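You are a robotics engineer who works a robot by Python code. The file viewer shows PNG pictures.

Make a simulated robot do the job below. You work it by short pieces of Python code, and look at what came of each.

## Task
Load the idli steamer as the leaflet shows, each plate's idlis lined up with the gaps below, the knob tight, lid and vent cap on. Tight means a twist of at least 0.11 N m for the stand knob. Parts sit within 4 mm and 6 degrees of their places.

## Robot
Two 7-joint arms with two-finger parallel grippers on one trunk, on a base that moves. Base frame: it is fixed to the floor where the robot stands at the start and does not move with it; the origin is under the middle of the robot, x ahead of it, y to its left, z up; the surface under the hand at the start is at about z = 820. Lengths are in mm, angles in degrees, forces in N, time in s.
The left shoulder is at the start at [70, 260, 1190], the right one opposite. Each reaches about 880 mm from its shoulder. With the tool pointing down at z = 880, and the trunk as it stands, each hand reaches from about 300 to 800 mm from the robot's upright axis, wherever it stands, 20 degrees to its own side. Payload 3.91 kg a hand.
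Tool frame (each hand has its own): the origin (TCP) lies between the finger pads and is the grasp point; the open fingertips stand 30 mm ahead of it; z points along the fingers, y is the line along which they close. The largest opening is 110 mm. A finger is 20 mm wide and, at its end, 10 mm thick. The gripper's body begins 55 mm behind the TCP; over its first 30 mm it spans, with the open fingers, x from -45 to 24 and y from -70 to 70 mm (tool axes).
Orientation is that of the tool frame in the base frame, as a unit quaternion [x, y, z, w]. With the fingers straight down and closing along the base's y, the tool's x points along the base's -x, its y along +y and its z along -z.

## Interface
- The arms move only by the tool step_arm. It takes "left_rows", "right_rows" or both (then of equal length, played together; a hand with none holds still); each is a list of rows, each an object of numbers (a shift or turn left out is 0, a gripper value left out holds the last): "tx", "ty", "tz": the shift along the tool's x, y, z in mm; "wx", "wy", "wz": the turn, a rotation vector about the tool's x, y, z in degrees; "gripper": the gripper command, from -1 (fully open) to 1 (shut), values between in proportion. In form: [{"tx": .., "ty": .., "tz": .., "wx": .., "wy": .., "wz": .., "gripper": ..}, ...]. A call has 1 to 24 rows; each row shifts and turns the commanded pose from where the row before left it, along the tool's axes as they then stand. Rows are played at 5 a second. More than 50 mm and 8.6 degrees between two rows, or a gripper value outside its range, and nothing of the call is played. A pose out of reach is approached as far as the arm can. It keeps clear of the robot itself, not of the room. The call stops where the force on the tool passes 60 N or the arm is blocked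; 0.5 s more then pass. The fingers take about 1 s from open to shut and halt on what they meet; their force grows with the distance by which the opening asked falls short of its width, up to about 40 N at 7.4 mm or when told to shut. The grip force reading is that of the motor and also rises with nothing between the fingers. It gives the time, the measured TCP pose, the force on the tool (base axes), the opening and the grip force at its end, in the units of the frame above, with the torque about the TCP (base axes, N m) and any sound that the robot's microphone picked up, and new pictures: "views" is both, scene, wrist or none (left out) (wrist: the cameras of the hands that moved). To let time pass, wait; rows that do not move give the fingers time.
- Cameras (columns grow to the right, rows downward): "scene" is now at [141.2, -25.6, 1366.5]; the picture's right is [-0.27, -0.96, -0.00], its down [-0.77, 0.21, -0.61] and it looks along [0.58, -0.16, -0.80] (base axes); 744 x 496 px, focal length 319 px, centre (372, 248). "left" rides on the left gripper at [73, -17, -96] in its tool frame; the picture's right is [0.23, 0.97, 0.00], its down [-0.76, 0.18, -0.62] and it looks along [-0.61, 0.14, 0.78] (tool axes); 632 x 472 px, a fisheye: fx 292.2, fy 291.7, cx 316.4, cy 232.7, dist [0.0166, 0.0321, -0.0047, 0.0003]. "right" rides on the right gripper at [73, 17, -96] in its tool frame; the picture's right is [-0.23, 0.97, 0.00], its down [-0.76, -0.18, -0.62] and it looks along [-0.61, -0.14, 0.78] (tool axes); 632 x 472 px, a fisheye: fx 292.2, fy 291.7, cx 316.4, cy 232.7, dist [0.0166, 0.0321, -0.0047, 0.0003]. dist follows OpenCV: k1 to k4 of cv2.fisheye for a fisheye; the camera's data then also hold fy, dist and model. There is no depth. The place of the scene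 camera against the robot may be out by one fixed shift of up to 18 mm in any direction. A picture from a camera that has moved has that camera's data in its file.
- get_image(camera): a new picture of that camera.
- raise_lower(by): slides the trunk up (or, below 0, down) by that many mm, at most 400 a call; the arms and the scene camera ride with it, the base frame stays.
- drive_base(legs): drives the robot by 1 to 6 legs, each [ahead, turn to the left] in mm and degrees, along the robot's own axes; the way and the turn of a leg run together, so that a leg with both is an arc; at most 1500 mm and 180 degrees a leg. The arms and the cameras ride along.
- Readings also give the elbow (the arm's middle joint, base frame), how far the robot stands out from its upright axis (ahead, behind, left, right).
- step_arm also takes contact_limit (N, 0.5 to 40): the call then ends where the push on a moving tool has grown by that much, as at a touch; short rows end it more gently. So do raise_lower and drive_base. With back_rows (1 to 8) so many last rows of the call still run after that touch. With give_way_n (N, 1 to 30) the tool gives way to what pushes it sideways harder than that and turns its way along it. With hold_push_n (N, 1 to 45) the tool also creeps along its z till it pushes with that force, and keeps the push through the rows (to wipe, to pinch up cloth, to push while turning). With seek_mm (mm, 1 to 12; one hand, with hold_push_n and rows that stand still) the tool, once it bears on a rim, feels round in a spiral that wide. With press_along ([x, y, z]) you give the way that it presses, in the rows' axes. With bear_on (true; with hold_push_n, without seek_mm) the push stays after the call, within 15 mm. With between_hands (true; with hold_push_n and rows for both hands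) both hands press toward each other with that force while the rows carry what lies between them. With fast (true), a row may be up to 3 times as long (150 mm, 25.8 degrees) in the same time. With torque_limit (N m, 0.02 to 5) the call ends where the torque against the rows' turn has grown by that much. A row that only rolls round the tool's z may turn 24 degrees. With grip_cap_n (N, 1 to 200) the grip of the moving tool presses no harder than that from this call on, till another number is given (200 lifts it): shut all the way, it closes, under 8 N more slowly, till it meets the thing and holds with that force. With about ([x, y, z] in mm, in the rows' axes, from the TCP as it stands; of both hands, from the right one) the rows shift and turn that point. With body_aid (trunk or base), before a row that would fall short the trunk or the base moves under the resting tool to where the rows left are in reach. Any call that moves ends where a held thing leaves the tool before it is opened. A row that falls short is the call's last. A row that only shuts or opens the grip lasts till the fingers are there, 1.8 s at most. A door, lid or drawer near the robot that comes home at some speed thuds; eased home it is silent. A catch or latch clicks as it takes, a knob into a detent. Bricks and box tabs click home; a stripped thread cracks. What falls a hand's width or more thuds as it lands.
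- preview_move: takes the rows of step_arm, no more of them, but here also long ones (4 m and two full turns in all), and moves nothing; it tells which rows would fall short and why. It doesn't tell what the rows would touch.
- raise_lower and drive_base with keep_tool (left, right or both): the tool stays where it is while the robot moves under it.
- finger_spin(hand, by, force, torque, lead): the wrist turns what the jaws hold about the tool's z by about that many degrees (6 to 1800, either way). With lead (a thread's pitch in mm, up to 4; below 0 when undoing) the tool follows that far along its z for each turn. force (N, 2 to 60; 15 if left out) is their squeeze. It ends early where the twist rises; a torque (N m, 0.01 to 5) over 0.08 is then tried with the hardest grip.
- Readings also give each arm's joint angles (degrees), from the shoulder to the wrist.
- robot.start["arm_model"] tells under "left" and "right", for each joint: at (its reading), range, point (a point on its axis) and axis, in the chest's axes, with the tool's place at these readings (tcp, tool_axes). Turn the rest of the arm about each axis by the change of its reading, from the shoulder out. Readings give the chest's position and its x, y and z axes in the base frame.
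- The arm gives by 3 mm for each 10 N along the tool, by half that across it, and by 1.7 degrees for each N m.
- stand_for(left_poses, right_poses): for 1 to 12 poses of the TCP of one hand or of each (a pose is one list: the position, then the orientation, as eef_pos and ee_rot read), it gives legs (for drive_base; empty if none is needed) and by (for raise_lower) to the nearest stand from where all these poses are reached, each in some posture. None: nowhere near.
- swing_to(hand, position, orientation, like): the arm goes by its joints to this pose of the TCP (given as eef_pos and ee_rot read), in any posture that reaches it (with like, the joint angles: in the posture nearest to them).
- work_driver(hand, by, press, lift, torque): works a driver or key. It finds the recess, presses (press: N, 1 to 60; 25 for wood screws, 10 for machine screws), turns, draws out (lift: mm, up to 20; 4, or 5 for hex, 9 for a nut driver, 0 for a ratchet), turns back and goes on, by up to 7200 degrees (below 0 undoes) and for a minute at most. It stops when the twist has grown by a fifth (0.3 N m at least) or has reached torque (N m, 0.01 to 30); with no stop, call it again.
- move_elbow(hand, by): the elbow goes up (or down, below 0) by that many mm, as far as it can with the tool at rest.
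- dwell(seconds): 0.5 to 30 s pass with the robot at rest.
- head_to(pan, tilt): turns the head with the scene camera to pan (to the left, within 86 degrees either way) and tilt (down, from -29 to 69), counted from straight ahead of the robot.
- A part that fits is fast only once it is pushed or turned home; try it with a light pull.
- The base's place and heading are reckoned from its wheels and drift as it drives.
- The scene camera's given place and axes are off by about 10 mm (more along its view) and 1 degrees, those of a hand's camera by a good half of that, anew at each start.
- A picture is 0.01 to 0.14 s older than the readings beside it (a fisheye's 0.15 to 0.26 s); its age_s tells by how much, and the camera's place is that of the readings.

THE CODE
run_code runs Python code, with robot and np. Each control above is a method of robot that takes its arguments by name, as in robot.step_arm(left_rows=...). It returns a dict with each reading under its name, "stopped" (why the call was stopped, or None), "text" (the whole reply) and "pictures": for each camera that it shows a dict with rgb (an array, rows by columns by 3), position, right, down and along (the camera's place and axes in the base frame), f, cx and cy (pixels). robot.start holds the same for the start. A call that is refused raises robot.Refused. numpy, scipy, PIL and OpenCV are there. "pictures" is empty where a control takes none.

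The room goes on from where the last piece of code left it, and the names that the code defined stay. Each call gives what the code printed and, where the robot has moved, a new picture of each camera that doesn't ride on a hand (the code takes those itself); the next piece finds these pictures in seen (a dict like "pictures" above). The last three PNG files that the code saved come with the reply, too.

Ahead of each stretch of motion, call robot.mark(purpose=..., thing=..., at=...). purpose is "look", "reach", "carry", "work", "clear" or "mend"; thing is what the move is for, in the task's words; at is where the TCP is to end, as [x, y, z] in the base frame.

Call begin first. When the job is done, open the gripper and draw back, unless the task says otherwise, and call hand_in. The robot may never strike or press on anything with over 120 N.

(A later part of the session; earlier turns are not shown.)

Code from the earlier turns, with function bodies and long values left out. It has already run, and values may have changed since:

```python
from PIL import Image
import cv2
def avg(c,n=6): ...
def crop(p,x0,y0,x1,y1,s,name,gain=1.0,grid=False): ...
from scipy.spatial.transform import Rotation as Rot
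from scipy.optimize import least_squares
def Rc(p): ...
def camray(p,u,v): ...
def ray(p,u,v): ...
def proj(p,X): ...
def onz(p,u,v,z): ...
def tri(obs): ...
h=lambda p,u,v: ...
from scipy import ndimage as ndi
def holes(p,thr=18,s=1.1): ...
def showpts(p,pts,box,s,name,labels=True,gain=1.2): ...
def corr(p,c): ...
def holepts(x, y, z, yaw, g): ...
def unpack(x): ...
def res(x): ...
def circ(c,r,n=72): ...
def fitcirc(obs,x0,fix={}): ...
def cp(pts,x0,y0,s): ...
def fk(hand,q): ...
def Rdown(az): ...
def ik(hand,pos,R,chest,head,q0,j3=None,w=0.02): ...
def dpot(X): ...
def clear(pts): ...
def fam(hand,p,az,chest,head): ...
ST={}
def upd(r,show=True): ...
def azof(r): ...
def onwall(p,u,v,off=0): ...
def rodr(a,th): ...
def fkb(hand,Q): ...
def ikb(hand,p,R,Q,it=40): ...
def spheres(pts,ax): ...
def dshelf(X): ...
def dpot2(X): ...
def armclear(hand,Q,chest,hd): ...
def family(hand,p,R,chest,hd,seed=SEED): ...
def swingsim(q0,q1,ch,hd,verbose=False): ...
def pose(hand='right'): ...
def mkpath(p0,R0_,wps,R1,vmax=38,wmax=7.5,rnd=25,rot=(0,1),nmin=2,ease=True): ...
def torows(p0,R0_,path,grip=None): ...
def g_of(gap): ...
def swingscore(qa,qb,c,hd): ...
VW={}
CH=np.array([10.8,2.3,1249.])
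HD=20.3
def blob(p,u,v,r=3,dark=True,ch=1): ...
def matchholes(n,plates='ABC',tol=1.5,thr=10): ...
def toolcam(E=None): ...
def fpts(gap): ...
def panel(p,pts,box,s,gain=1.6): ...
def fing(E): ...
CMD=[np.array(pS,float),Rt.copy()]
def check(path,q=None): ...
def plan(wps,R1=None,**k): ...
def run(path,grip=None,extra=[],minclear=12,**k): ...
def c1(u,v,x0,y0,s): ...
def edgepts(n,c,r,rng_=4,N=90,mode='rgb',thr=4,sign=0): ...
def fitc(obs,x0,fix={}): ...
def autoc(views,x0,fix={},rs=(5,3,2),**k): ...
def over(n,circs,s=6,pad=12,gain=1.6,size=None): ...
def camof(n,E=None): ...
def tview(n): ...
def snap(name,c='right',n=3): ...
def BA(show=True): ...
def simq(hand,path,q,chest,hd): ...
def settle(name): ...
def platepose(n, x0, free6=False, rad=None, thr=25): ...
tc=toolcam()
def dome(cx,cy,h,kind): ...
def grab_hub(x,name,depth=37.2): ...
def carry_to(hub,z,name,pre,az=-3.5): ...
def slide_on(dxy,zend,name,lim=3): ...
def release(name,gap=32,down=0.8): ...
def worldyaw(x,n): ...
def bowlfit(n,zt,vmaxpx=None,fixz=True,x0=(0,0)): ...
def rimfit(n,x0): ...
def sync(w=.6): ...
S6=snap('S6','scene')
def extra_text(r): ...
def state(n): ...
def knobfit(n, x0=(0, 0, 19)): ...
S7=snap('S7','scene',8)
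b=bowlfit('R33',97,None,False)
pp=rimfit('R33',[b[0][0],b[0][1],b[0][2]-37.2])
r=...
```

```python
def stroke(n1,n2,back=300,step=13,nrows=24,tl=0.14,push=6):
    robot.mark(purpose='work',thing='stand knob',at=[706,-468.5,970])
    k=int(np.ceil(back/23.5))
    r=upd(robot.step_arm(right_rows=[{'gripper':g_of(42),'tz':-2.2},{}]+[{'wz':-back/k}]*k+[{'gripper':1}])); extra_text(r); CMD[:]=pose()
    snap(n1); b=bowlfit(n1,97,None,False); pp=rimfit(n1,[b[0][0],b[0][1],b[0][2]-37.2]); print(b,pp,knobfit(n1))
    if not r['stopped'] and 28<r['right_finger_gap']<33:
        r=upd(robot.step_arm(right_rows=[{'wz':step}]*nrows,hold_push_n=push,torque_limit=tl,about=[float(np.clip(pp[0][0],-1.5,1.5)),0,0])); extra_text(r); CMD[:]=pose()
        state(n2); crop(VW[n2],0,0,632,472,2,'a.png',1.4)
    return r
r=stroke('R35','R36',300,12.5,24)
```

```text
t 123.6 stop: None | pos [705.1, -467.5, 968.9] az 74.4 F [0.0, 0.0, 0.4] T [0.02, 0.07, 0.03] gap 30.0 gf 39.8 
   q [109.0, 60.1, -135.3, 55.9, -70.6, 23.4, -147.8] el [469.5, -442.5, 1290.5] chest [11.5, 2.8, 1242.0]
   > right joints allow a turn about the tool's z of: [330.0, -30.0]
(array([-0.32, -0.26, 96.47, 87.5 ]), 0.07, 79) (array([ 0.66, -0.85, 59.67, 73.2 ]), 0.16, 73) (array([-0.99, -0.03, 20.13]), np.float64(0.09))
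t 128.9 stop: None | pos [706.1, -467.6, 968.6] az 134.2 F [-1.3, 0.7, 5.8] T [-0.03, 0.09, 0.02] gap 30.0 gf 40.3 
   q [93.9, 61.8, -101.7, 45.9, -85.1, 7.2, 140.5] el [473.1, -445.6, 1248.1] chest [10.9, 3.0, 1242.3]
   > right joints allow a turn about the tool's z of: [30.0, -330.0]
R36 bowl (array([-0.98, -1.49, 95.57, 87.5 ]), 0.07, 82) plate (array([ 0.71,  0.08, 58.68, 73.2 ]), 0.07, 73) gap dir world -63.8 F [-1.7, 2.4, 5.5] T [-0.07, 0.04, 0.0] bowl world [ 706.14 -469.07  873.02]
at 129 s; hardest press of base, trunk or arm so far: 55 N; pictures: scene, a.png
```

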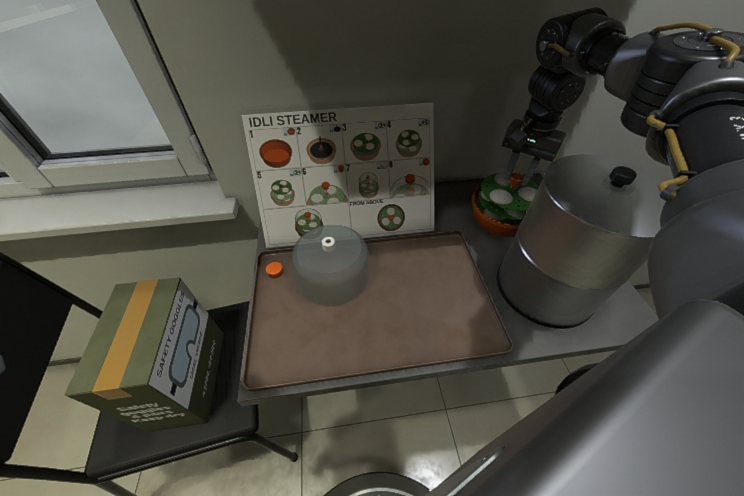

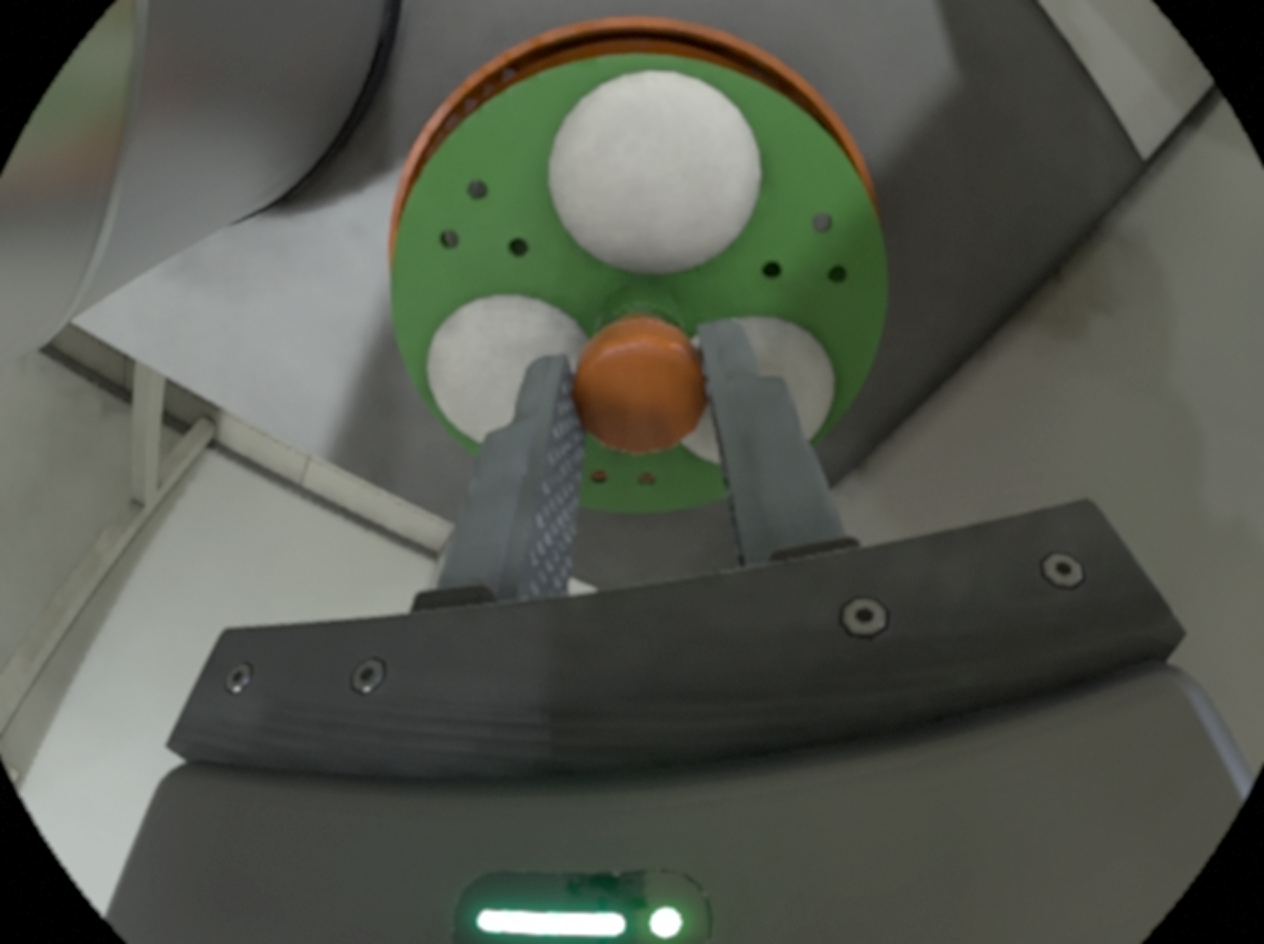

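```python
res_=[]
for n,y,zz in(('R28',24.5,69),('R29',72.5,61.6),('R30',12.8,59.9),('R31',72.5,59),('R32',72.5,59),('R33',-17.5,61.4),('R34',78.5,60.5),('R35',18.6,59.7),('R36',78.3,58.7)):
    pp=rimfit(n,[0.5,0,zz])[0]; k=knobfit(n)[0]
    o=tc['position']; d=k-o; zk=(o+d*(pp[0]-o[0])/d[0])
    print(n,'plate',pp[:3],'knob top if concentric',zk,'height over plate %.2f'%(pp[2]-zk[2]))
S8=snap('S8','scene',8)
Image.fromarray(np.hstack([cv2.resize((255*(p['rgb'][160:215,495:545]/255.)**(1/1.7)).astype(np.uint8),None,fx=14,fy=14,interpolation=cv2.INTER_CUBIC) for p in(S7,S8)])).save('c.png')
Image.fromarray(np.hstack([cv2.resize((255*(VW[n]['rgb'][130:240,275:365]/255.)**(1/1.7)).astype(np.uint8),None,fx=5.5,fy=5.5,interpolation=cv2.INTER_CUBIC) for n in('R29','R34','R36')])).save('b.png')
```

```text
R28 plate [ 3.02 -0.26 69.08] knob top if concentric [ 3.02  0.63 15.63] height over plate 53.46
R29 plate [ 2.38  0.04 61.58] knob top if concentric [ 2.38  0.14 15.98] height over plate 45.60
R30 plate [-1.12 -0.35 59.82] knob top if concentric [-1.12 -0.22 18.29] height over plate 41.53
R31 plate [ 0.61  0.32 59.54] knob top if concentric [ 0.61  0.1  15.22] height over plate 44.33
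R32 plate [ 0.58  0.32 59.45] knob top if concentric [ 0.58  0.1  15.12] height over plate 44.33
R33 plate [ 0.02 -0.76 61.4 ] knob top if concentric [ 0.02 -0.11 18.81] height over plate 42.59
R34 plate [ 0.64  0.38 60.54] knob top if concentric [ 0.64  0.08 16.9 ] height over plate 43.63
R35 plate [ 0.66 -0.85 59.66] knob top if concentric [ 0.66  0.32 17.39] height over plate 42.28
R36 plate [ 0.7   0.09 58.69] knob top if concentric [ 0.7   0.06 16.38] height over plate 42.31
at 129 s; hardest press of base, trunk or arm so far: 55 N; pictures: c.png, b.png
```

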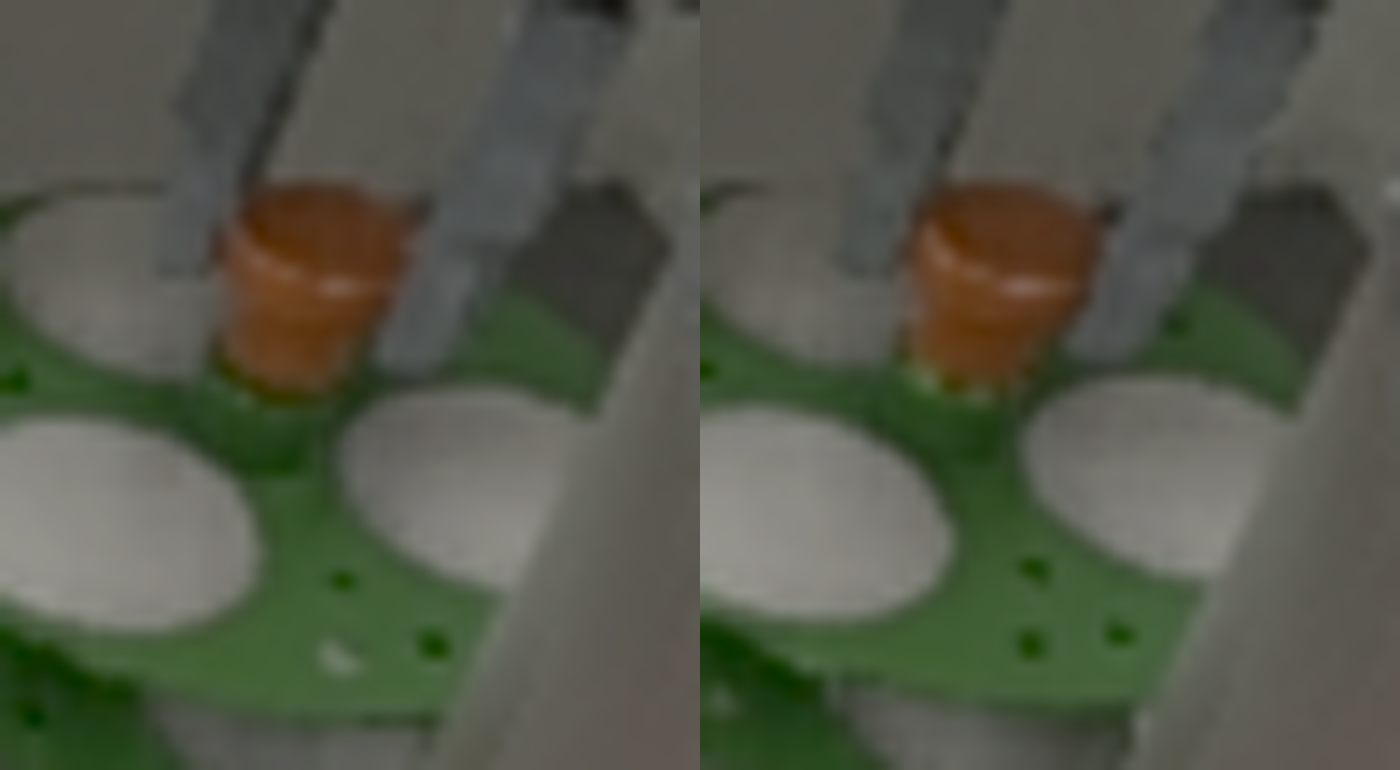

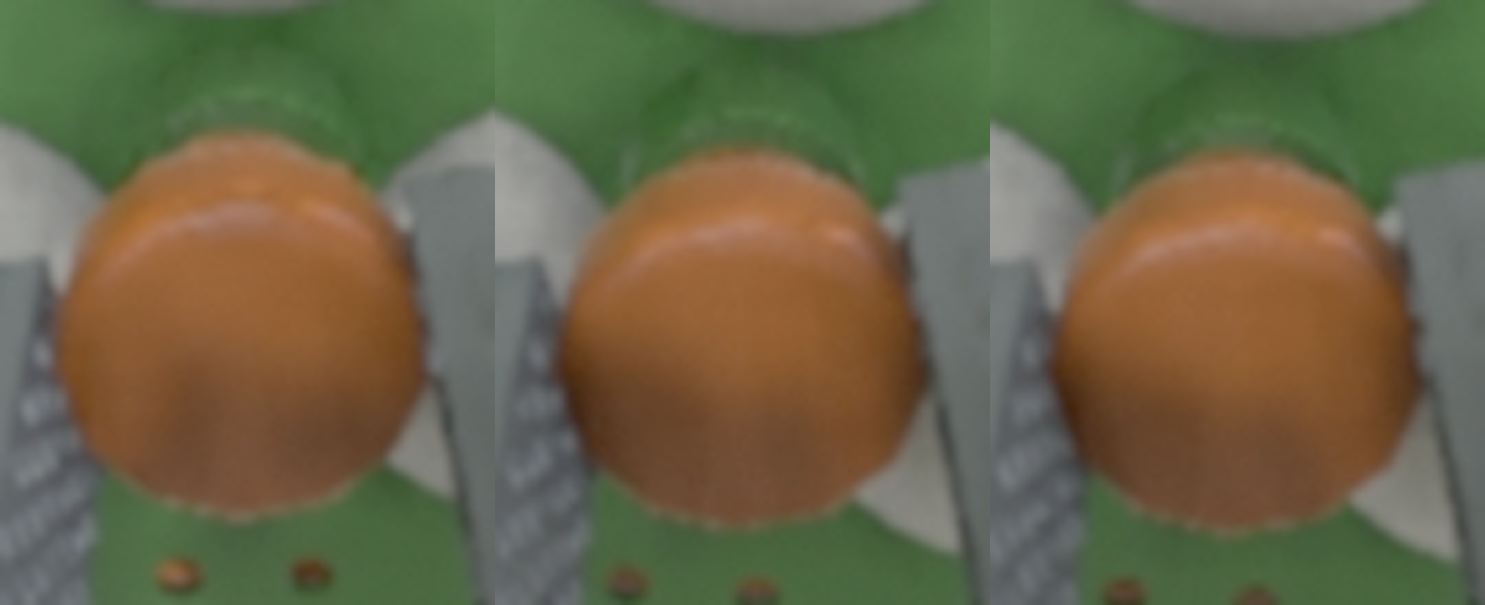

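```python
r=stroke('R37','R38',210,9,24)
```

```text
t 132.6 stop: None | pos [706.5, -467.7, 968.3] az -15.7 F [-0.8, 0.5, 0.5] T [0.0, 0.04, 0.02] gap 29.4 gf 40.0 
   q [106.5, 60.3, -131.6, 54.4, -71.9, 22.2, -59.0] el [469.4, -442.1, 1284.4] chest [11.0, 1.1, 1245.6]
   > right joints allow a turn about the tool's z of: [240.0, -120.0]
(array([ 0.15,  1.36, 95.42, 87.5 ]), 0.06, 82) (array([-0.53, -0.64, 58.37, 73.2 ]), 0.16, 72) (array([-3.23, -0.39, 22.34]), np.float64(0.09))
t 136.0 stop: stopped in row 12 (right hand): the torque grew by the amount asked; the commanded pose is now the measured one | pos [706.8, -467.3, 968.3] az -114.9 F [-2.1, 0.5, 2.4] T [0.05, 0.05, -0.07] gap 29.4 gf 40.3 
   q [96.3, 61.6, -108.5, 47.7, -82.4, 10.7, 31.6] el [470.2, -440.8, 1257.8] chest [10.7, 1.5, 1245.5]
   > right joints allow a turn about the tool's z of: [140.0, -210.0]
   > stopped in row 12 (right hand): the torque grew by the amount asked; the commanded pose is now the measured one
R38 bowl (array([-0.02, -0.55, 94.92, 87.5 ]), 0.08, 80) plate (array([-0.82,  0.5 , 57.87, 73.2 ]), 0.07, 70) gap dir world -62.7 F [-1.0, -0.8, 2.8] T [-0.03, 0.01, 0.01] bowl world [ 707.35 -467.78  873.38]
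at 137 s; hardest press of base, trunk or arm so far: 55 N; pictures: scene, a.png
```

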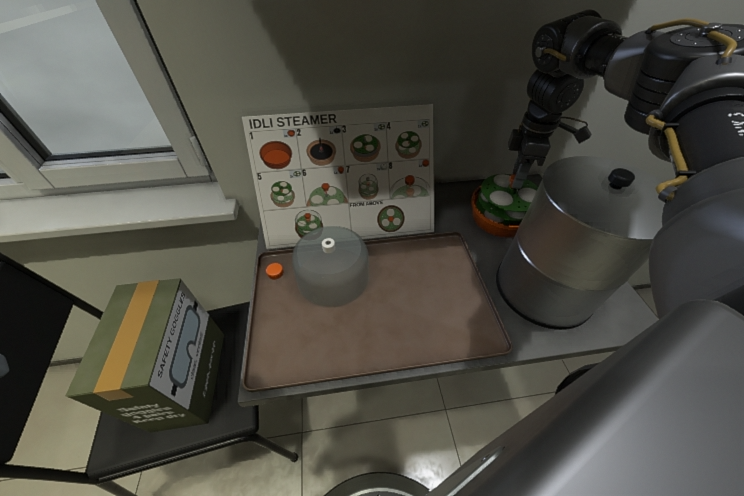

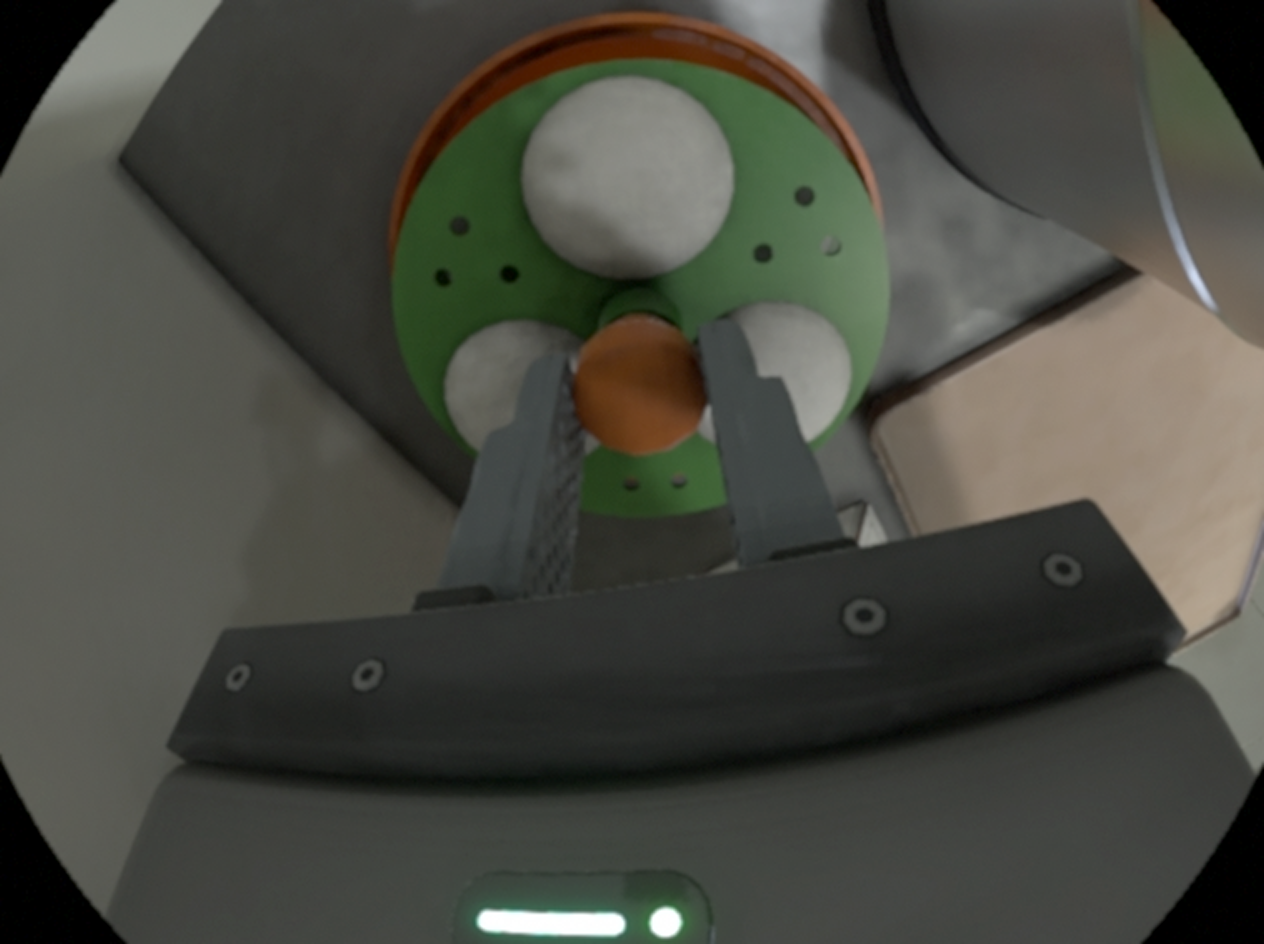

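```python
robot.mark(purpose='work',thing='stand knob',at=[706.8,-467.5,968])
az0=azof(ST)
r=upd(robot.step_arm(right_rows=[{},{}]+[{'wz':1.5}]*14,hold_push_n=7,torque_limit=0.17)); extra_text(r); CMD[:]=pose()
print('turned',az0-azof(ST))
state('R39'); print(platepose('R38',[-0.8,0.5,57.9,68]),platepose('R39',[-0.8,0.5,57.9,68-(az0-azof(ST))]))
```

```text
t 139.6 stop: stopped in row 9 (right hand): the torque grew by the amount asked; the commanded pose is now the measured one | pos [707.2, -467.2, 968.3] az -122.6 F [0.0, 0.6, -0.2] T [-0.03, 0.0, -0.05] gap 29.4 gf 39.8 
   q [95.6, 61.7, -106.6, 47.5, -83.2, 9.6, 39.1] el [470.4, -445.8, 1258.2] chest [11.2, 0.9, 1245.5]
   > right joints allow a turn about the tool's z of: [130.0, -220.0]
   > stopped in row 9 (right hand): the torque grew by the amount asked; the commanded pose is now the measured one
turned 7.864509575392219
R39 bowl (array([ 0.13, -0.32, 94.77, 87.5 ]), 0.11, 81) plate (array([-0.73,  0.55, 57.89, 73.2 ]), 0.07, 65) gap dir world -62.6 F [0.1, -0.2, -0.1] T [0.03, -0.02, -0.03] bowl world [ 707.32 -467.74  873.53]
(array([-0.68,  0.42, 57.58, 68.09,  0.  ,  0.  ]), 0.4, [0, 1, 4, 5, 6, 7, 8]) (array([-0.61,  0.6 , 57.71, 59.49,  0.  ,  0.  ]), 0.26, [0, 1, 5, 6, 7, 8])
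at 140 s; hardest press of base, trunk or arm so far: 55 N; pictures: scene
```

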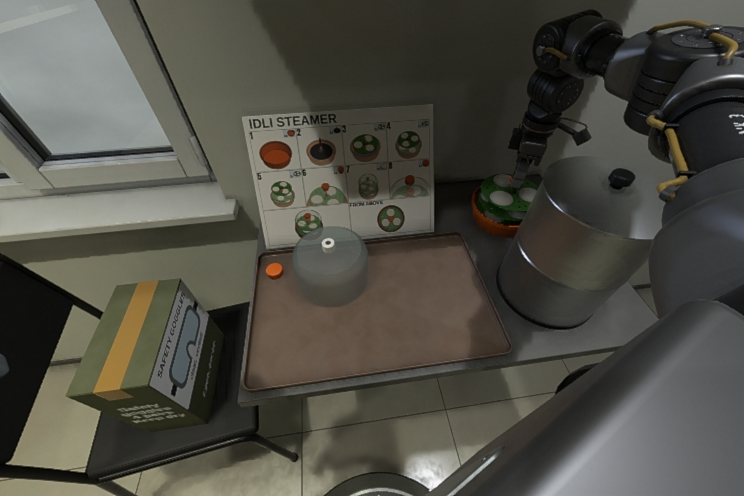

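```python
def Rlean(az,beta): # hand leans away from the camera side
    return Rdown(az)@Rot.from_euler('y',beta,degrees=True).as_matrix()
print(Rlean(0,15)[:,2])
BODY=np.array([[x,y,z] for x in(-45,24) for y in(-30,30) for z in(-55,-110)]+[[x,y,z] for x in(-24,24) for y in(-70,70) for z in(-55,-115)]+[[95,22,-105],[80,20,-85]])
def dleaf(X):
    a=np.array([690,-272,822.]); b=np.array([714,146,822.]); c=np.array([830,-280,1086.]); e1=(b-a)/np.linalg.norm(b-a); e2=c-a-((c-a)@e1)*e1; L2=np.linalg.norm(e2); e2/=L2
    u=np.clip((X-a)@e1,0,420); v=np.clip((X-a)@e2,0,L2); return np.linalg.norm(X-(a+u[...,None]*e1+v[...,None]*e2),axis=-1)
def dpot3(X): return np.hypot(np.maximum(np.hypot(X[...,0]-479.6,X[...,1]+456.8)-102.5,0),np.maximum(X[...,2]-1089,0))
lidv=['L0','L1','L3','R3','R0','R5','S4','S0']
print('vent',autoc(lidv,[604.5,-3,934,13],rs=(2,1.5),mode='lum',sign=-1)[:3])
print('lid top',autoc(['L0','R0','R5','R4','L3'],[604.5,-3,917,65],rs=(3,2),thr=1.5)[:3])
print('lid rim',autoc(['R15','R10','R5','R17','S4','L0','R4'],[604.5,-3,822,80.7],rs=(3,2),thr=1.5)[:3])
for az in(-25,-45):
  for beta in(12,18,24):
    R_=Rlean(az,beta); s=f'az{az} b{beta}: '
    for n,tip in dict(pick=(604.5,-3,923),up=(604.5,-30,945),hover=(706.6,-468.7,923+136),seat=(706.6,-468.7,923+42)).items():
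        p=np.array(tip)-30*R_[:,2]; f=family('right',p,R_,CH,HD)
        s+=f'{n} -- | ' if f is None else f'{n} sh{f[1].min():.0f}..{f[1].max():.0f} pot{f[2].min():.0f}..{f[2].max():.0f} j5 {f[0][0,4]:.0f}..{f[0][-1,4]:.0f} body{dpot3(p+BODY@R_.T).min():.0f} | '
    print(s)
```

```text
[ 0.26  0.   -0.97]
vent (array([604.72,  -2.96, 933.91,  12.92]), 0.23, 719)
lid top (array([604.8 ,  -3.13, 915.95,  65.88]), 0.26, 366)
lid rim (array([604.84,  -2.91, 821.14,  81.84]), 0.41, 367)
az-25 b12: pick sh9..93 pot167..232 j5 -84..-55 body298 | up sh-3..73 pot167..230 j5 -84..-56 body272 | hover sh7..8 pot120..120 j5 -84..-74 body71 | seat sh76..103 pot62..62 j5 -84..-61 body46 | 
az-25 b18: pick sh10..83 pot182..245 j5 -84..-55 body300 | up sh-1..62 pot182..237 j5 -84..-59 body274 | hover sh14..14 pot108..108 j5 -84..-73 body62 | seat sh90..110 pot47..47 j5 -82..-60 body34 | 
az-25 b24: pick sh19..73 pot199..259 j5 -84..-50 body302 | up sh4..51 pot198..258 j5 -84..-50 body276 | hover sh22..23 pot95..95 j5 -84..-72 body52 | seat sh101..119 pot32..32 j5 -78..-59 body23 | 
az-45 b12: pick sh15..84 pot182..234 j5 -84..-59 body306 | up sh1..63 pot181..232 j5 -84..-60 body279 | hover sh7..8 pot124..124 j5 -84..-76 body69 | seat sh66..102 pot69..69 j5 -84..-64 body41 | 
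az-45 b18: pick sh21..73 pot200..258 j5 -84..-49 body311 | up sh5..52 pot199..241 j5 -84..-63 body284 | hover sh13..13 pot114..114 j5 -84..-75 body61 | seat sh72..108 pot58..58 j5 -83..-63 body29 | 
az-45 b24: pick sh29..66 pot219..262 j5 -84..-53 body316 | up sh12..43 pot217..261 j5 -84..-54 body289 | hover sh21..21 pot104..104 j5 -84..-75 body53 | seat sh79..117 pot47..47 j5 -83..-63 body18 |
at 140 s; hardest press of base, trunk or arm so far: 55 N; pictures: none, as the robot has not moved
```

```python
BC=np.array([706.6,-468.6]); LIDZ=30+ (921.5+0-821.8)   # tool z of the lid's rim when the tips are at z 921.5
def Rtip(az,gam,dirdeg): # tips swing toward dirdeg
    d=np.radians(dirdeg); return Rot.from_rotvec(np.radians(gam)*np.array([np.sin(d),-np.cos(d),0])).as_matrix()@Rdown(az)
print(Rtip(0,15,-90)[:,2])
LIDP=np.vstack([circ([0,0,LIDZ],82,72),circ([0,0,LIDZ-40],81,36),circ([0,0,LIDZ-80],77,36)])
def dstack(X):
    r=np.hypot(X[:,0]-BC[0],X[:,1]-BC[1]); z=X[:,2]
    f=lambda R_,zt: np.hypot(np.maximum(r-R_,0),np.maximum(z-zt,0))
    return np.minimum(np.minimum(f(17,950),f(74.5,918)),f(88,873))
for gam in(0,10,15,20):
  for dr in(-75,):
    R_=Rtip(-3.5,gam,dr); d=np.array([np.cos(np.radians(dr)),np.sin(np.radians(dr)),0])
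    rim=circ([0,0,LIDZ],82,72)@R_.T; lead=rim[(rim@d).argmax()]
    p=np.r_[BC,960]-lead; X=p+LIDP@R_.T; f=family('right',p,R_,CH,HD)
    print(gam,dr,p.round(0),'stack %.0f pot %.0f leaf %.0f'%(dstack(X).min(),dpot3(X).min(),dleaf(X).min()),'--' if f is None else f'sh{f[1].min():.0f}..{f[1].max():.0f} j5 {f[0][0,4]:.0f}..{f[0][-1,4]:.0f} j3 {f[0][0,2]:.0f}..{f[0][-1,2]:.0f} el {f[3][0].round(0)}')
for z_ in(1050,1060,1070):
    f=family('right',np.r_[BC,z_],Rdown(-3.5),CH,HD); print(z_,f'sh{f[1].min():.0f}..{f[1].max():.0f} j5 {f[0][0,4]:.0f}..{f[0][-1,4]:.0f}')
```

```text
[ 0.   -0.26 -0.97]
0 -75 [ 683. -390. 1090.] stack 10 pot 30 leaf 55 sh2..3 j5 -84..-76 j3 -135..-147 el [ 449. -443. 1364.]
10 -75 [ 678. -369. 1073.] stack 10 pot 30 leaf 51 sh14..21 j5 -84..-75 j3 -133..-147 el [ 457. -433. 1363.]
15 -75 [ 675. -360. 1064.] stack 10 pot 30 leaf 50 sh13..24 j5 -84..-75 j3 -134..-147 el [ 465. -422. 1364.]
20 -75 [ 673. -352. 1054.] stack 9 pot 30 leaf 50 sh10..23 j5 -84..-76 j3 -135..-147 el [ 474. -408. 1363.]
1050 sh33..42 j5 -84..-74
1060 sh29..33 j5 -84..-76
1070 sh22..24 j5 -84..-78
at 140 s; hardest press of base, trunk or arm so far: 55 N; pictures: none, as the robot has not moved
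```

```python
def lidpath(gam,dr,zl=957,app=-76):
    R_=Rtip(-3.5,gam,dr); d=np.array([np.cos(np.radians(app)),np.sin(np.radians(app)),0]); rim=circ([0,0,LIDZ],82,72)@R_.T; lead=rim[(rim@d).argmax()]
    ph=np.r_[BC,zl]-lead
    return R_,ph,d
for gam,dr in((12,-75),(12,-50),(15,-50),(18,-50),(15,-30),(20,-30),(20,-50)):
    R_,ph,d=lidpath(gam,dr); s=f'{gam} {dr} {ph.round(0)}: '
    for k in(-25,0,25):
        p=ph+k*d; X=p+LIDP@R_.T; f=family('right',p,R_,CH,HD)
        s+='[st%.0f pot%.0f lf%.0f '%(dstack(X).min(),dpot3(X).min(),dleaf(X).min())+('--' if f is None else f'sh{f[1].min():.0f}..{f[1].max():.0f} lowel {f[1][0]:.0f} j5..{f[0][-1,4]:.0f}')+'] '
    print(s)
```

```text
12 -75 [ 684. -364. 1067.]: [st11 pot40 lf28 sh8..21 lowel 21 j5..-73] [st7 pot37 lf45 sh11..24 lowel 24 j5..-74] [st11 pot37 lf66 sh14..27 lowel 27 j5..-75] 
12 -50 [ 674. -369. 1069.]: [st11 pot40 lf28 sh15..26 lowel 26 j5..-72] [st5 pot36 lf46 sh18..26 lowel 26 j5..-73] [st11 pot35 lf65 sh20..26 lowel 26 j5..-74] 
15 -50 [ 670. -364. 1064.]: [st11 pot39 lf27 sh20..33 lowel 33 j5..-72] [st5 pot36 lf45 sh22..33 lowel 33 j5..-73] [st10 pot34 lf65 sh25..33 lowel 33 j5..-73] 
18 -50 [ 667. -360. 1058.]: [st11 pot39 lf26 sh25..39 lowel 39 j5..-72] [st5 pot35 lf45 sh28..40 lowel 40 j5..-73] [st10 pot33 lf66 sh30..42 lowel 42 j5..-73] 
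15 -30 [ 663. -372. 1068.]: [st11 pot36 lf30 sh22..29 lowel 29 j5..-71] [st4 pot31 lf46 sh24..29 lowel 29 j5..-72] [st10 pot29 lf65 sh26..29 lowel 29 j5..-73] 
20 -30 [ 655. -368. 1060.]: [st11 pot33 lf28 sh34..42 lowel 42 j5..-71] [st3 pot29 lf45 sh37..42 lowel 42 j5..-72] [st7 pot27 lf65 sh40..42 lowel 42 j5..-73] 
20 -50 [ 665. -358. 1054.]: [st11 pot39 lf26 sh27..43 lowel 43 j5..-72] [st4 pot35 lf45 sh32..45 lowel 45 j5..-73] [st10 pot32 lf66 sh34..47 lowel 47 j5..-73]
at 140 s; hardest press of base, trunk or arm so far: 55 N; pictures: none, as the robot has not moved
```

```python
robot.mark(purpose='clear',thing='stand knob',at=[707,-467.5,968])
r=upd(robot.step_arm(right_rows=[{'gripper':g_of(44)}])); CMD[:]=[pose()[0],Rdown(azof(ST))]
print('tilt now',np.degrees(Rot.from_matrix(pose()[1]@CMD[1].T).as_rotvec()))
snap('R40'); print(bowlfit('R40',95,None,False),rimfit('R40',[-.7,.5,57.9]))
p0=CMD[0].copy()
pa=plan([(p0[0],p0[1],1000),(660,-335,992),(622,-160,980),(606,-20,978),(604.7,-3,976)],-3.5,vmax=44,wmax=8.2,rnd=12,rot=(0.0,.85)); print(check(pa)[0])
for p_,R_ in pa: print(p_.round(0),round(np.degrees(np.arctan2(R_[1,0],R_[0,0]))),'%.0f'%dpot3(p_+BODY@R_.T).min(),end=' | ')
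```

```text
t 140.9 stop: None | pos [705.9, -468.6, 967.7] az -122.6 F [0.6, -0.2, -1.3] T [0.01, 0.02, 0.02] gap 45.0 gf 0.0 
   q [95.5, 61.6, -106.6, 47.2, -83.1, 9.7, 38.9] el [470.6, -444.3, 1258.3] chest [11.1, 1.0, 1245.6]
tilt now [-0.16  0.05  0.  ]
(array([ 0.03, -0.11, 94.55, 87.5 ]), 0.1, 82) (array([-0.86,  0.74, 57.62, 73.2 ]), 0.09, 67)
n=18 shelf 55 pot 77 ikerr 0.0 qend [ 100.   26. -109.   93.  -75.    8.    0.] elbow [ 543. -224. 1299.]
[ 706. -469.  984.] -118 51 | [ 702. -456.  999.] -110 46 | [ 692. -429.  998.] -102 38 | [ 683. -401.  996.] -94 34 | [ 673. -374.  994.] -86 34 | [ 664. -346.  993.] -78 38 | [ 656. -318.  991.] -70 48 | [ 650. -289.  989.] -62 63 | [ 644. -261.  987.] -54 80 | [ 638. -232.  985.] -46 99 | [ 631. -204.  983.] -38 121 | [ 625. -175.  981.] -30 144 | [ 620. -146.  980.] -22 168 | [ 617. -117.  979.] -14 191 | [614. -88. 979.] -6 216 | [609. -50. 978.] -3 251 | [606. -18. 978.] -3 281 | [605.  -3. 976.] -3 295 |
at 141 s; hardest press of base, trunk or arm so far: 55 N; pictures: scene
```

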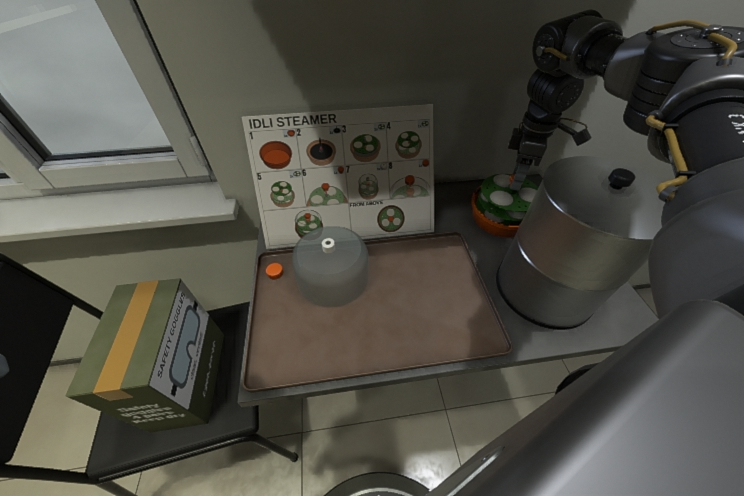

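```python
robot.mark(purpose='reach',thing='lid',at=[604.7,-3,976])
r=run(pa,grip=[g_of(44)]*4+[g_of(38)]*(len(pa)-4))
settle('R41'); crop(VW['R41'],0,0,632,472,2,'a.png',1.2)
zt=pose()[0][2]-934
v=autoc(['R41@t'],[0,0,zt,12.9],{3:12.9},rs=(8,3,2),mode='lum',sign=-1)[:3]; v2=autoc(['R41@t'],[0,0,zt,12.9],{2:zt},rs=(8,3,2),mode='lum',sign=-1)[:3]; print(zt,v,v2)
S9=snap('S9','scene',8); crop(S9,455,160,555,245,12,'b.png',1.6)
```

```text
plan: n=18 shelf 55 pot 77 ikerr 0.0 qend [ 100.   26. -109.   93.  -75.    8.    0.] elbow [ 543. -224. 1299.] | every row is in reach
t 145.0 stop: None | pos [604.2, -1.8, 974.7] az -3.6 F [0.7, -0.7, -0.1] T [-0.02, 0.0, -0.02] gap 37.7 gf 0.1 
   q [105.1, 23.7, -118.4, 94.3, -67.2, 12.2, 3.4] el [540.7, -214.1, 1323.6] chest [11.2, 0.9, 1244.6]
   meas-cmd [-0.5  1.2 -1.3] [-0.34  0.01 -0.05] arm clear [array([30.]), array([199.])]
   > right joints allow a turn about the tool's z of: [170.0, -180.0]
40.700000000000045 (array([-4.46, -0.47, 45.65, 12.9 ]), 0.21, 56) (array([-1.95,  0.13, 40.7 , 12.39]), 0.2, 58)
at 146 s; hardest press of base, trunk or arm so far: 55 N; pictures: scene, a.png, b.png
```

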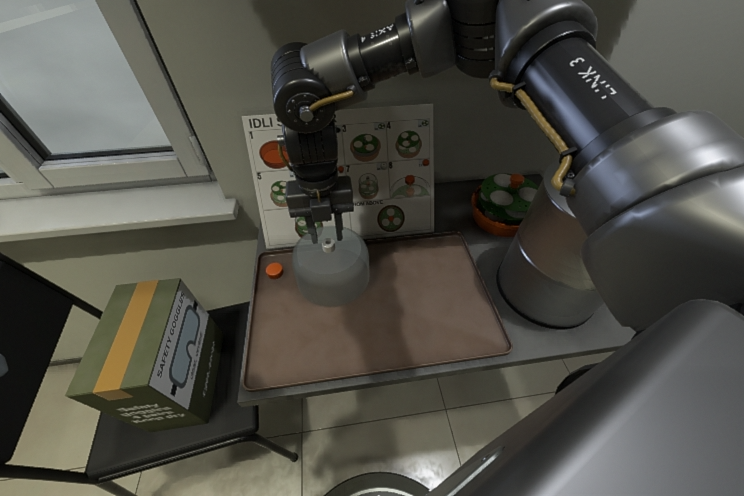

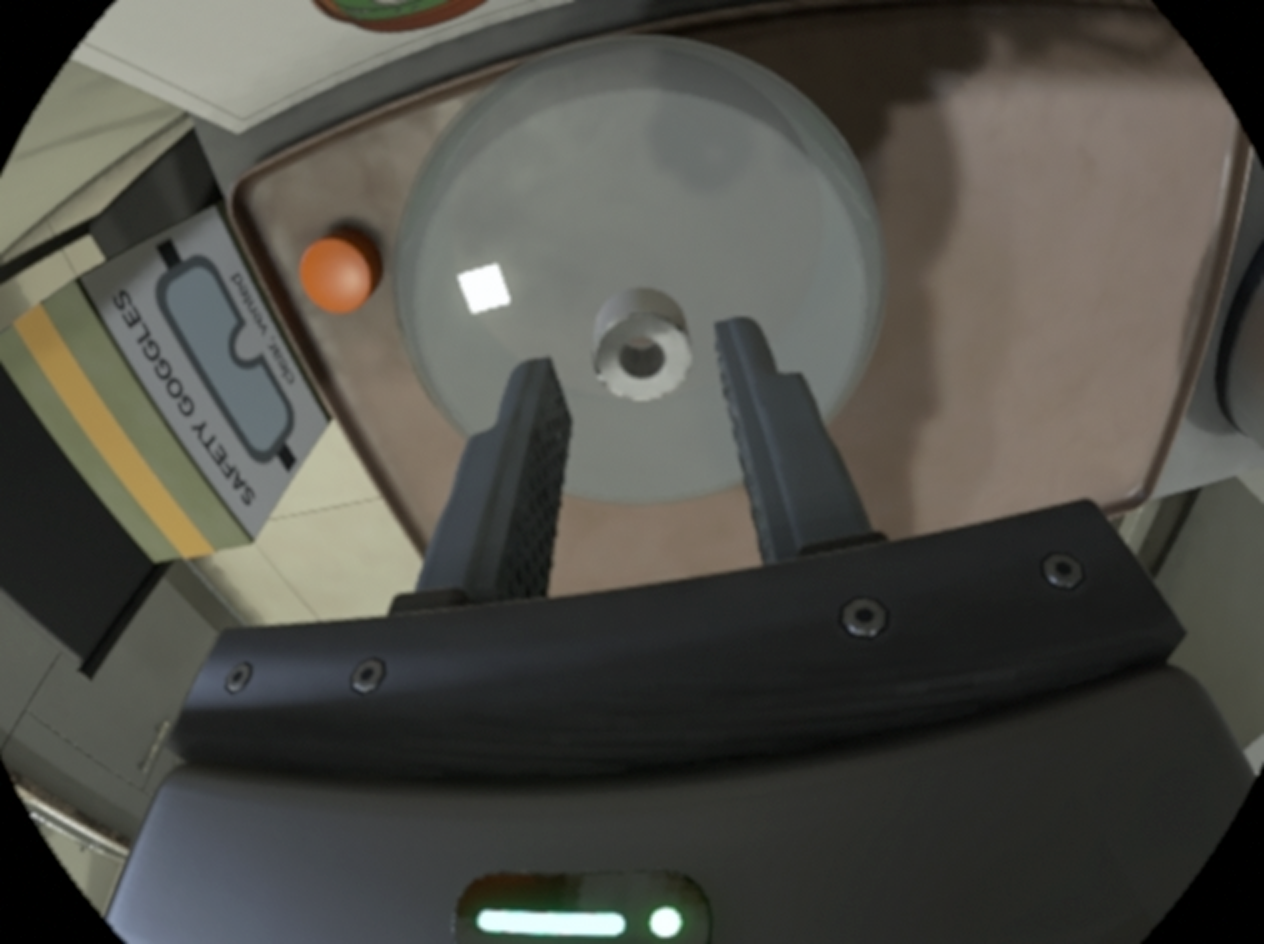

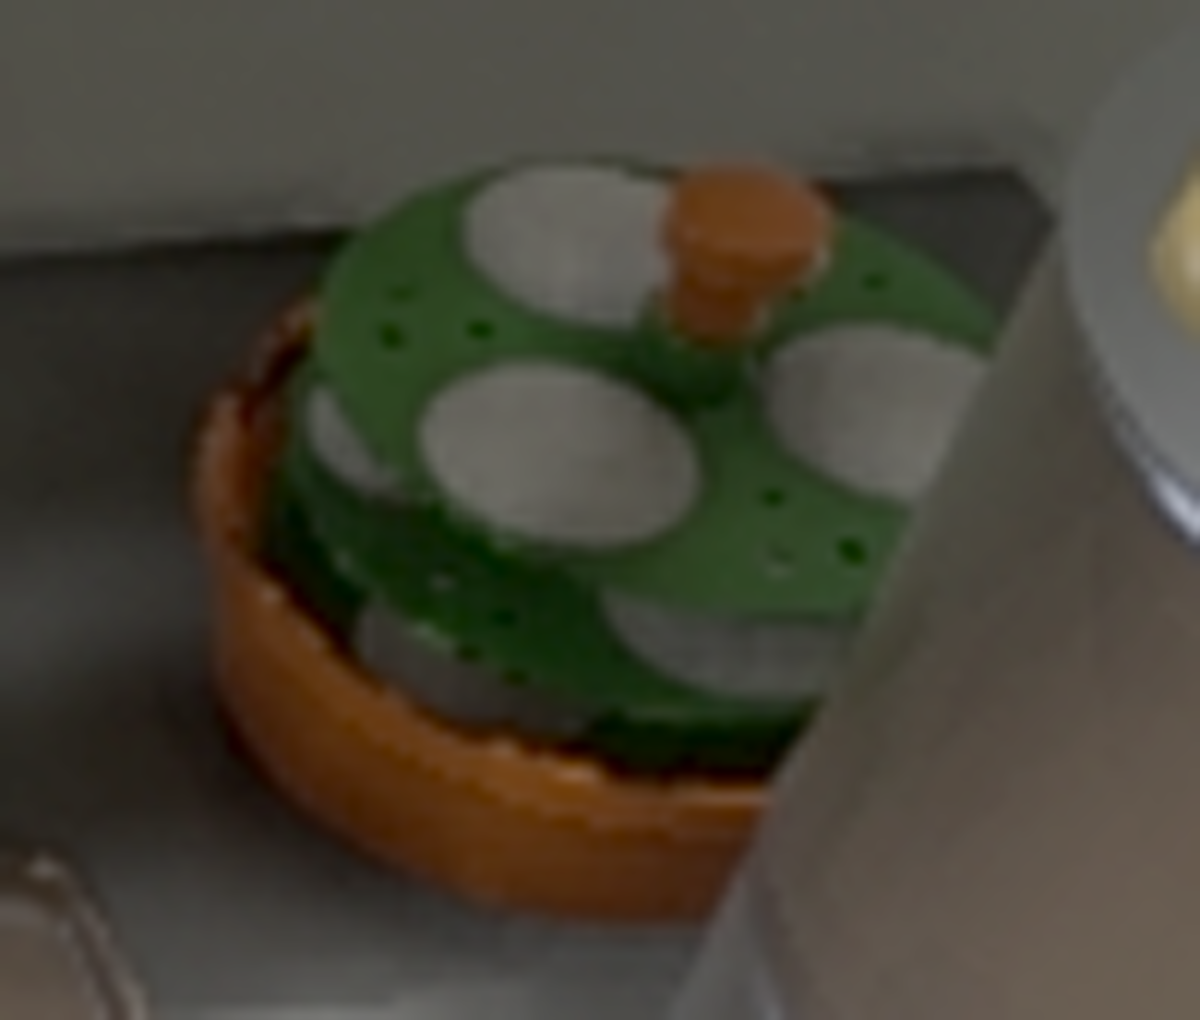

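```python
sync(.6); CMD[1]=Rot.from_rotvec(np.radians([-.25,0,0])).as_matrix()@CMD[1]
tgt=CMD[0]+CMD[1]@np.array([-1.8,0.2,25.0]); mid=CMD[0]+CMD[1]@np.array([-1.8,0.2,9])
robot.mark(purpose='reach',thing='lid',at=list(tgt))
r=run(plan([mid,tgt],-3.5,vmax=8,rnd=3,ease=False),grip=g_of(38),contact_limit=3)
if not r['stopped']: r=upd(robot.step_arm(right_rows=[{'gripper':1}]))
snap('R42'); crop(VW['R42'],0,0,632,472,2,'a.png',1.2)
zt=pose()[0][2]-934
print(zt,autoc(['R42@t'],[0,0,zt,12.5],{2:zt},rs=(5,3,2),mode='lum',sign=-1)[:3])
```

```text
plan: n=4 shelf 37 pot 189 ikerr 0.0 qend [ 102.   23. -119.   93.  -65.    9.    3.] elbow [ 541. -212. 1308.] | every row is in reach
t 147.1 stop: None | pos [601.0, -3.5, 949.5] az -3.3 F [0.9, 0.8, 0.8] T [-0.01, -0.01, 0.0] gap 37.7 gf 0.0 
   q [102.2, 24.0, -118.7, 94.3, -65.4, 9.3, 3.5] el [542.2, -217.4, 1304.7] chest [11.2, 0.8, 1244.6]
   meas-cmd [-1.53 -0.96 -0.72] [ 0.23 -0.12  0.18] arm clear [array([47.]), array([188.])]
   > right joints allow a turn about the tool's z of: [170.0, -180.0]
t 147.8 stop: None | pos [601.0, -2.6, 951.4] az -3.4 F [0.0, -0.7, 1.4] T [0.11, 0.1, 0.0] gap 25.0 gf 39.9 
   q [102.2, 23.9, -118.7, 94.2, -65.5, 9.4, 3.4] el [542.2, -217.4, 1304.7] chest [11.1, 1.1, 1244.6]
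17.399999999999977 (array([ 0.09, -0.91, 17.4 , 12.85]), 0.26, 38)
at 148 s; hardest press of base, trunk or arm so far: 55 N; pictures: scene, a.png
```

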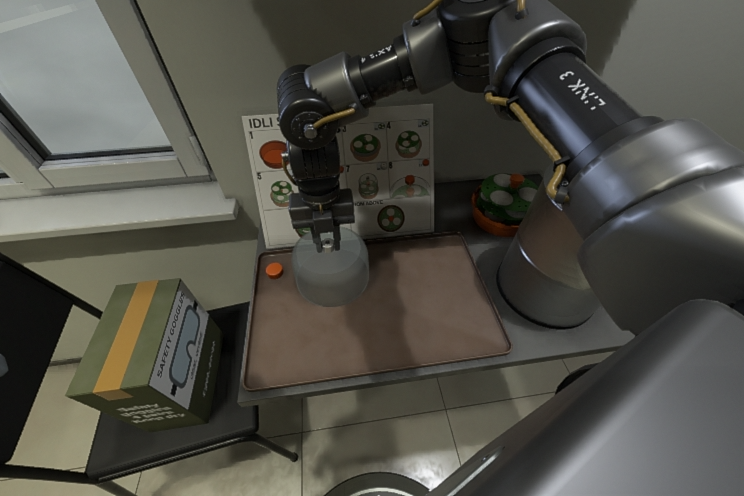

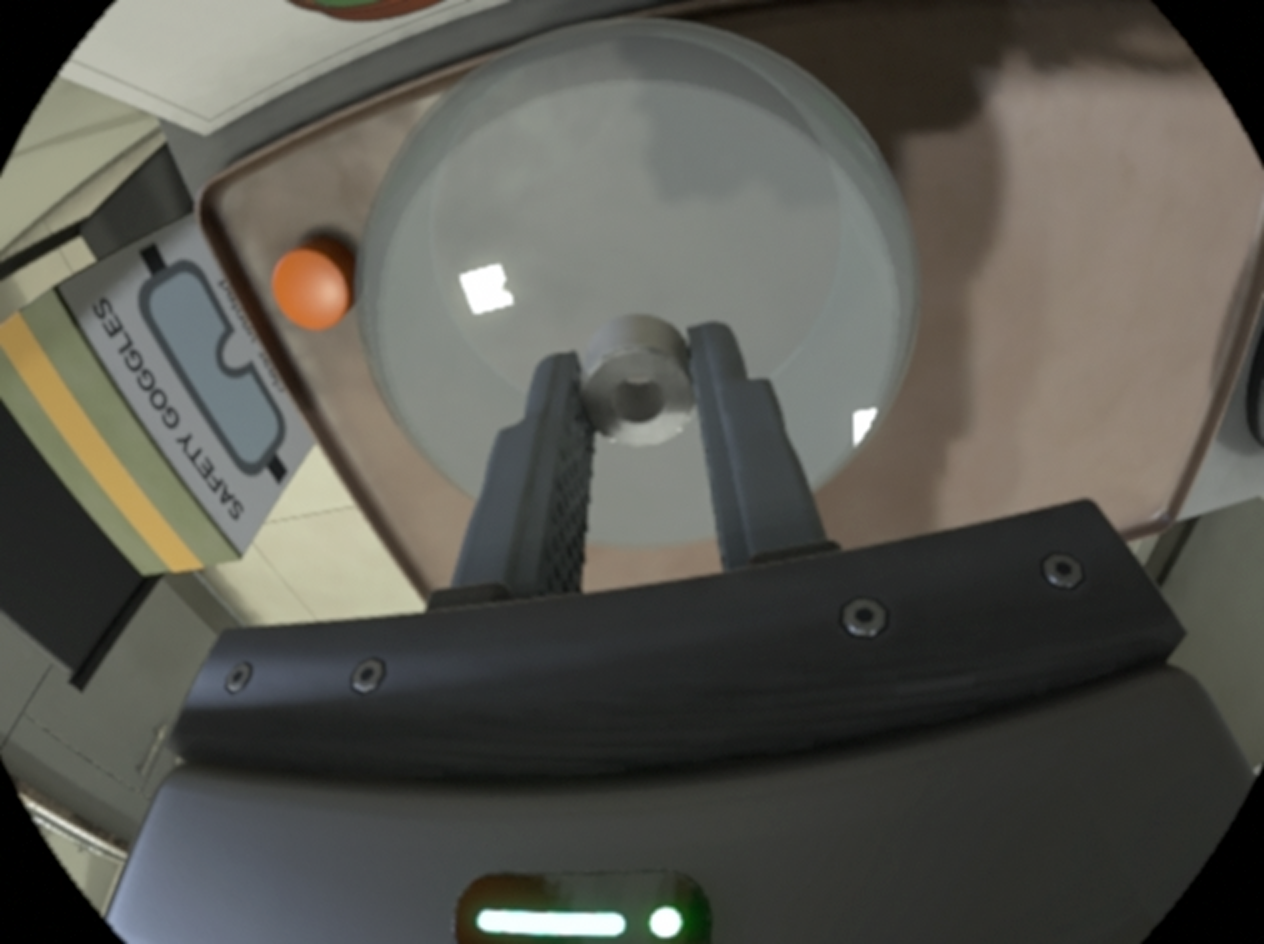

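```python
sync(.6); LIDZ=128.6
LIDP=np.vstack([circ([0,0,LIDZ],82,72),circ([0,0,LIDZ-25],81.5,72),circ([0,0,LIDZ-50],81,36),circ([0,0,LIDZ-80],77,36)])
from scipy.interpolate import PchipInterpolator
Rk,ph,dd=lidpath(17,-55,960); print(ph)
p0=CMD[0].copy()
K=[(0,p0,0),(1,p0+[0,-1,10],0),(2,p0+[1,-18,24],0),(5,(612,-125,985),2),(8,(630,-225,1018),9),(10,(646,-285,1046),14),(12,ph-25*dd,17),(13.5,ph,17),(15,ph+27*dd+[2,0,0],17),(17,(690,-425,1063),9.5),(19,(703,-459,1063),2.5),(20,(706,-467,1061),.5),(21,(706.5,-468.5,1058),0)]
tt=[k[0] for k in K]; fP=PchipInterpolator(tt,np.array([k[1] for k in K],float)); fG=PchipInterpolator(tt,[k[2] for k in K])
pa=[(fP(i),Rtip(-3.5,float(fG(i)),-55)) for i in range(1,22)]
for i,(p_,R_) in enumerate(pa):
    X=p_+LIDP@R_.T; f=family('right',p_,R_,CH,HD); ok=f[0][:,4]<-64
    print(i+1,p_.round(0),'%.0f'%fG(i+1),'rim z %.0f..%.0f'%(X[:72,2].min(),X[:72,2].max()),'st%.0f pot%.0f leaf%.0f body%.0f/%.0f'%(dstack(X).min(),dpot3(X).min(),dleaf(X).min(),dpot3(p_+BODY@R_.T).min(),dleaf(p_+BODY@R_.T).min()),'shelf %.0f..%.0f'%(f[1][ok].min(),f[1][ok].max()))
print(check(pa)[0],robot.preview_move(right_rows=torows(CMD[0],CMD[1],pa))['text'])
```

```text
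[ 670.57 -360.14 1060.99]
1 [602.  -4. 961.] 0 rim z 832..832 st307 pot285 leaf24 body294/122 shelf 55..103
2 [603. -21. 975.] 0 rim z 846..846 st290 pot269 leaf29 body277/127 shelf 26..91
3 [605. -50. 979.] 0 rim z 850..851 st261 pot241 leaf27 body250/126 shelf 22..86
4 [608. -88. 981.] 1 rim z 851..854 st221 pot205 leaf23 body215/123 shelf 19..82
5 [ 612. -125.  985.] 2 rim z 854..859 st182 pot170 leaf18 body182/121 shelf 16..78
6 [ 617. -159.  993.] 4 rim z 859..870 st144 pot139 leaf15 body153/122 shelf 12..69
7 [ 623. -193. 1005.] 6 rim z 868..886 st106 pot110 leaf11 body127/125 shelf 8..57
8 [ 630. -225. 1018.] 9 rim z 878..904 st74 pot85 leaf8 body105/127 shelf 11..48
9 [ 638. -256. 1033.] 12 rim z 890..923 st44 pot65 leaf5 body86/130 shelf 12..42
10 [ 646. -285. 1046.] 14 rim z 901..941 st24 pot51 leaf6 body74/132 shelf 16..38
11 [ 656. -312. 1056.] 16 rim z 910..955 st28 pot44 leaf14 body70/135 shelf 19..36
12 [ 665. -336. 1061.] 17 rim z 914..962 st13 pot39 leaf27 body69/137 shelf 22..35
13 [ 669. -352. 1061.] 17 rim z 914..962 st8 pot36 leaf39 body63/133 shelf 24..36
14 [ 673. -369. 1061.] 17 rim z 914..962 st8 pot35 leaf52 body59/129 shelf 26..37
15 [ 679. -386. 1061.] 17 rim z 914..962 st14 pot36 leaf67 body57/126 shelf 27..38
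16 [ 684. -406. 1062.] 14 rim z 917..957 st16 pot36 leaf80 body58/128 shelf 27..34
17 [ 690. -425. 1063.] 10 rim z 923..950 st16 pot36 leaf91 body63/135 shelf 27..31
18 [ 697. -444. 1063.] 6 rim z 927..943 st16 pot39 leaf102 body71/142 shelf 29..30
19 [ 703. -459. 1063.] 2 rim z 931..938 st17 pot42 leaf111 body80/150 shelf 27..30
20 [ 706. -467. 1061.] 0 rim z 932..933 st16 pot43 leaf115 body85/154 shelf 28..32
21 [ 707. -469. 1058.] 0 rim z 929..929 st14 pot43 leaf115 body85/155 shelf 29..35
n=21 shelf 21 pot 103 ikerr 0.6 qend [ 118.   57. -137.   51.  -82.   26.  -77.] elbow [ 467. -433. 1334.] every row is in reach
at 148 s; hardest press of base, trunk or arm so far: 55 N; pictures: scene
```

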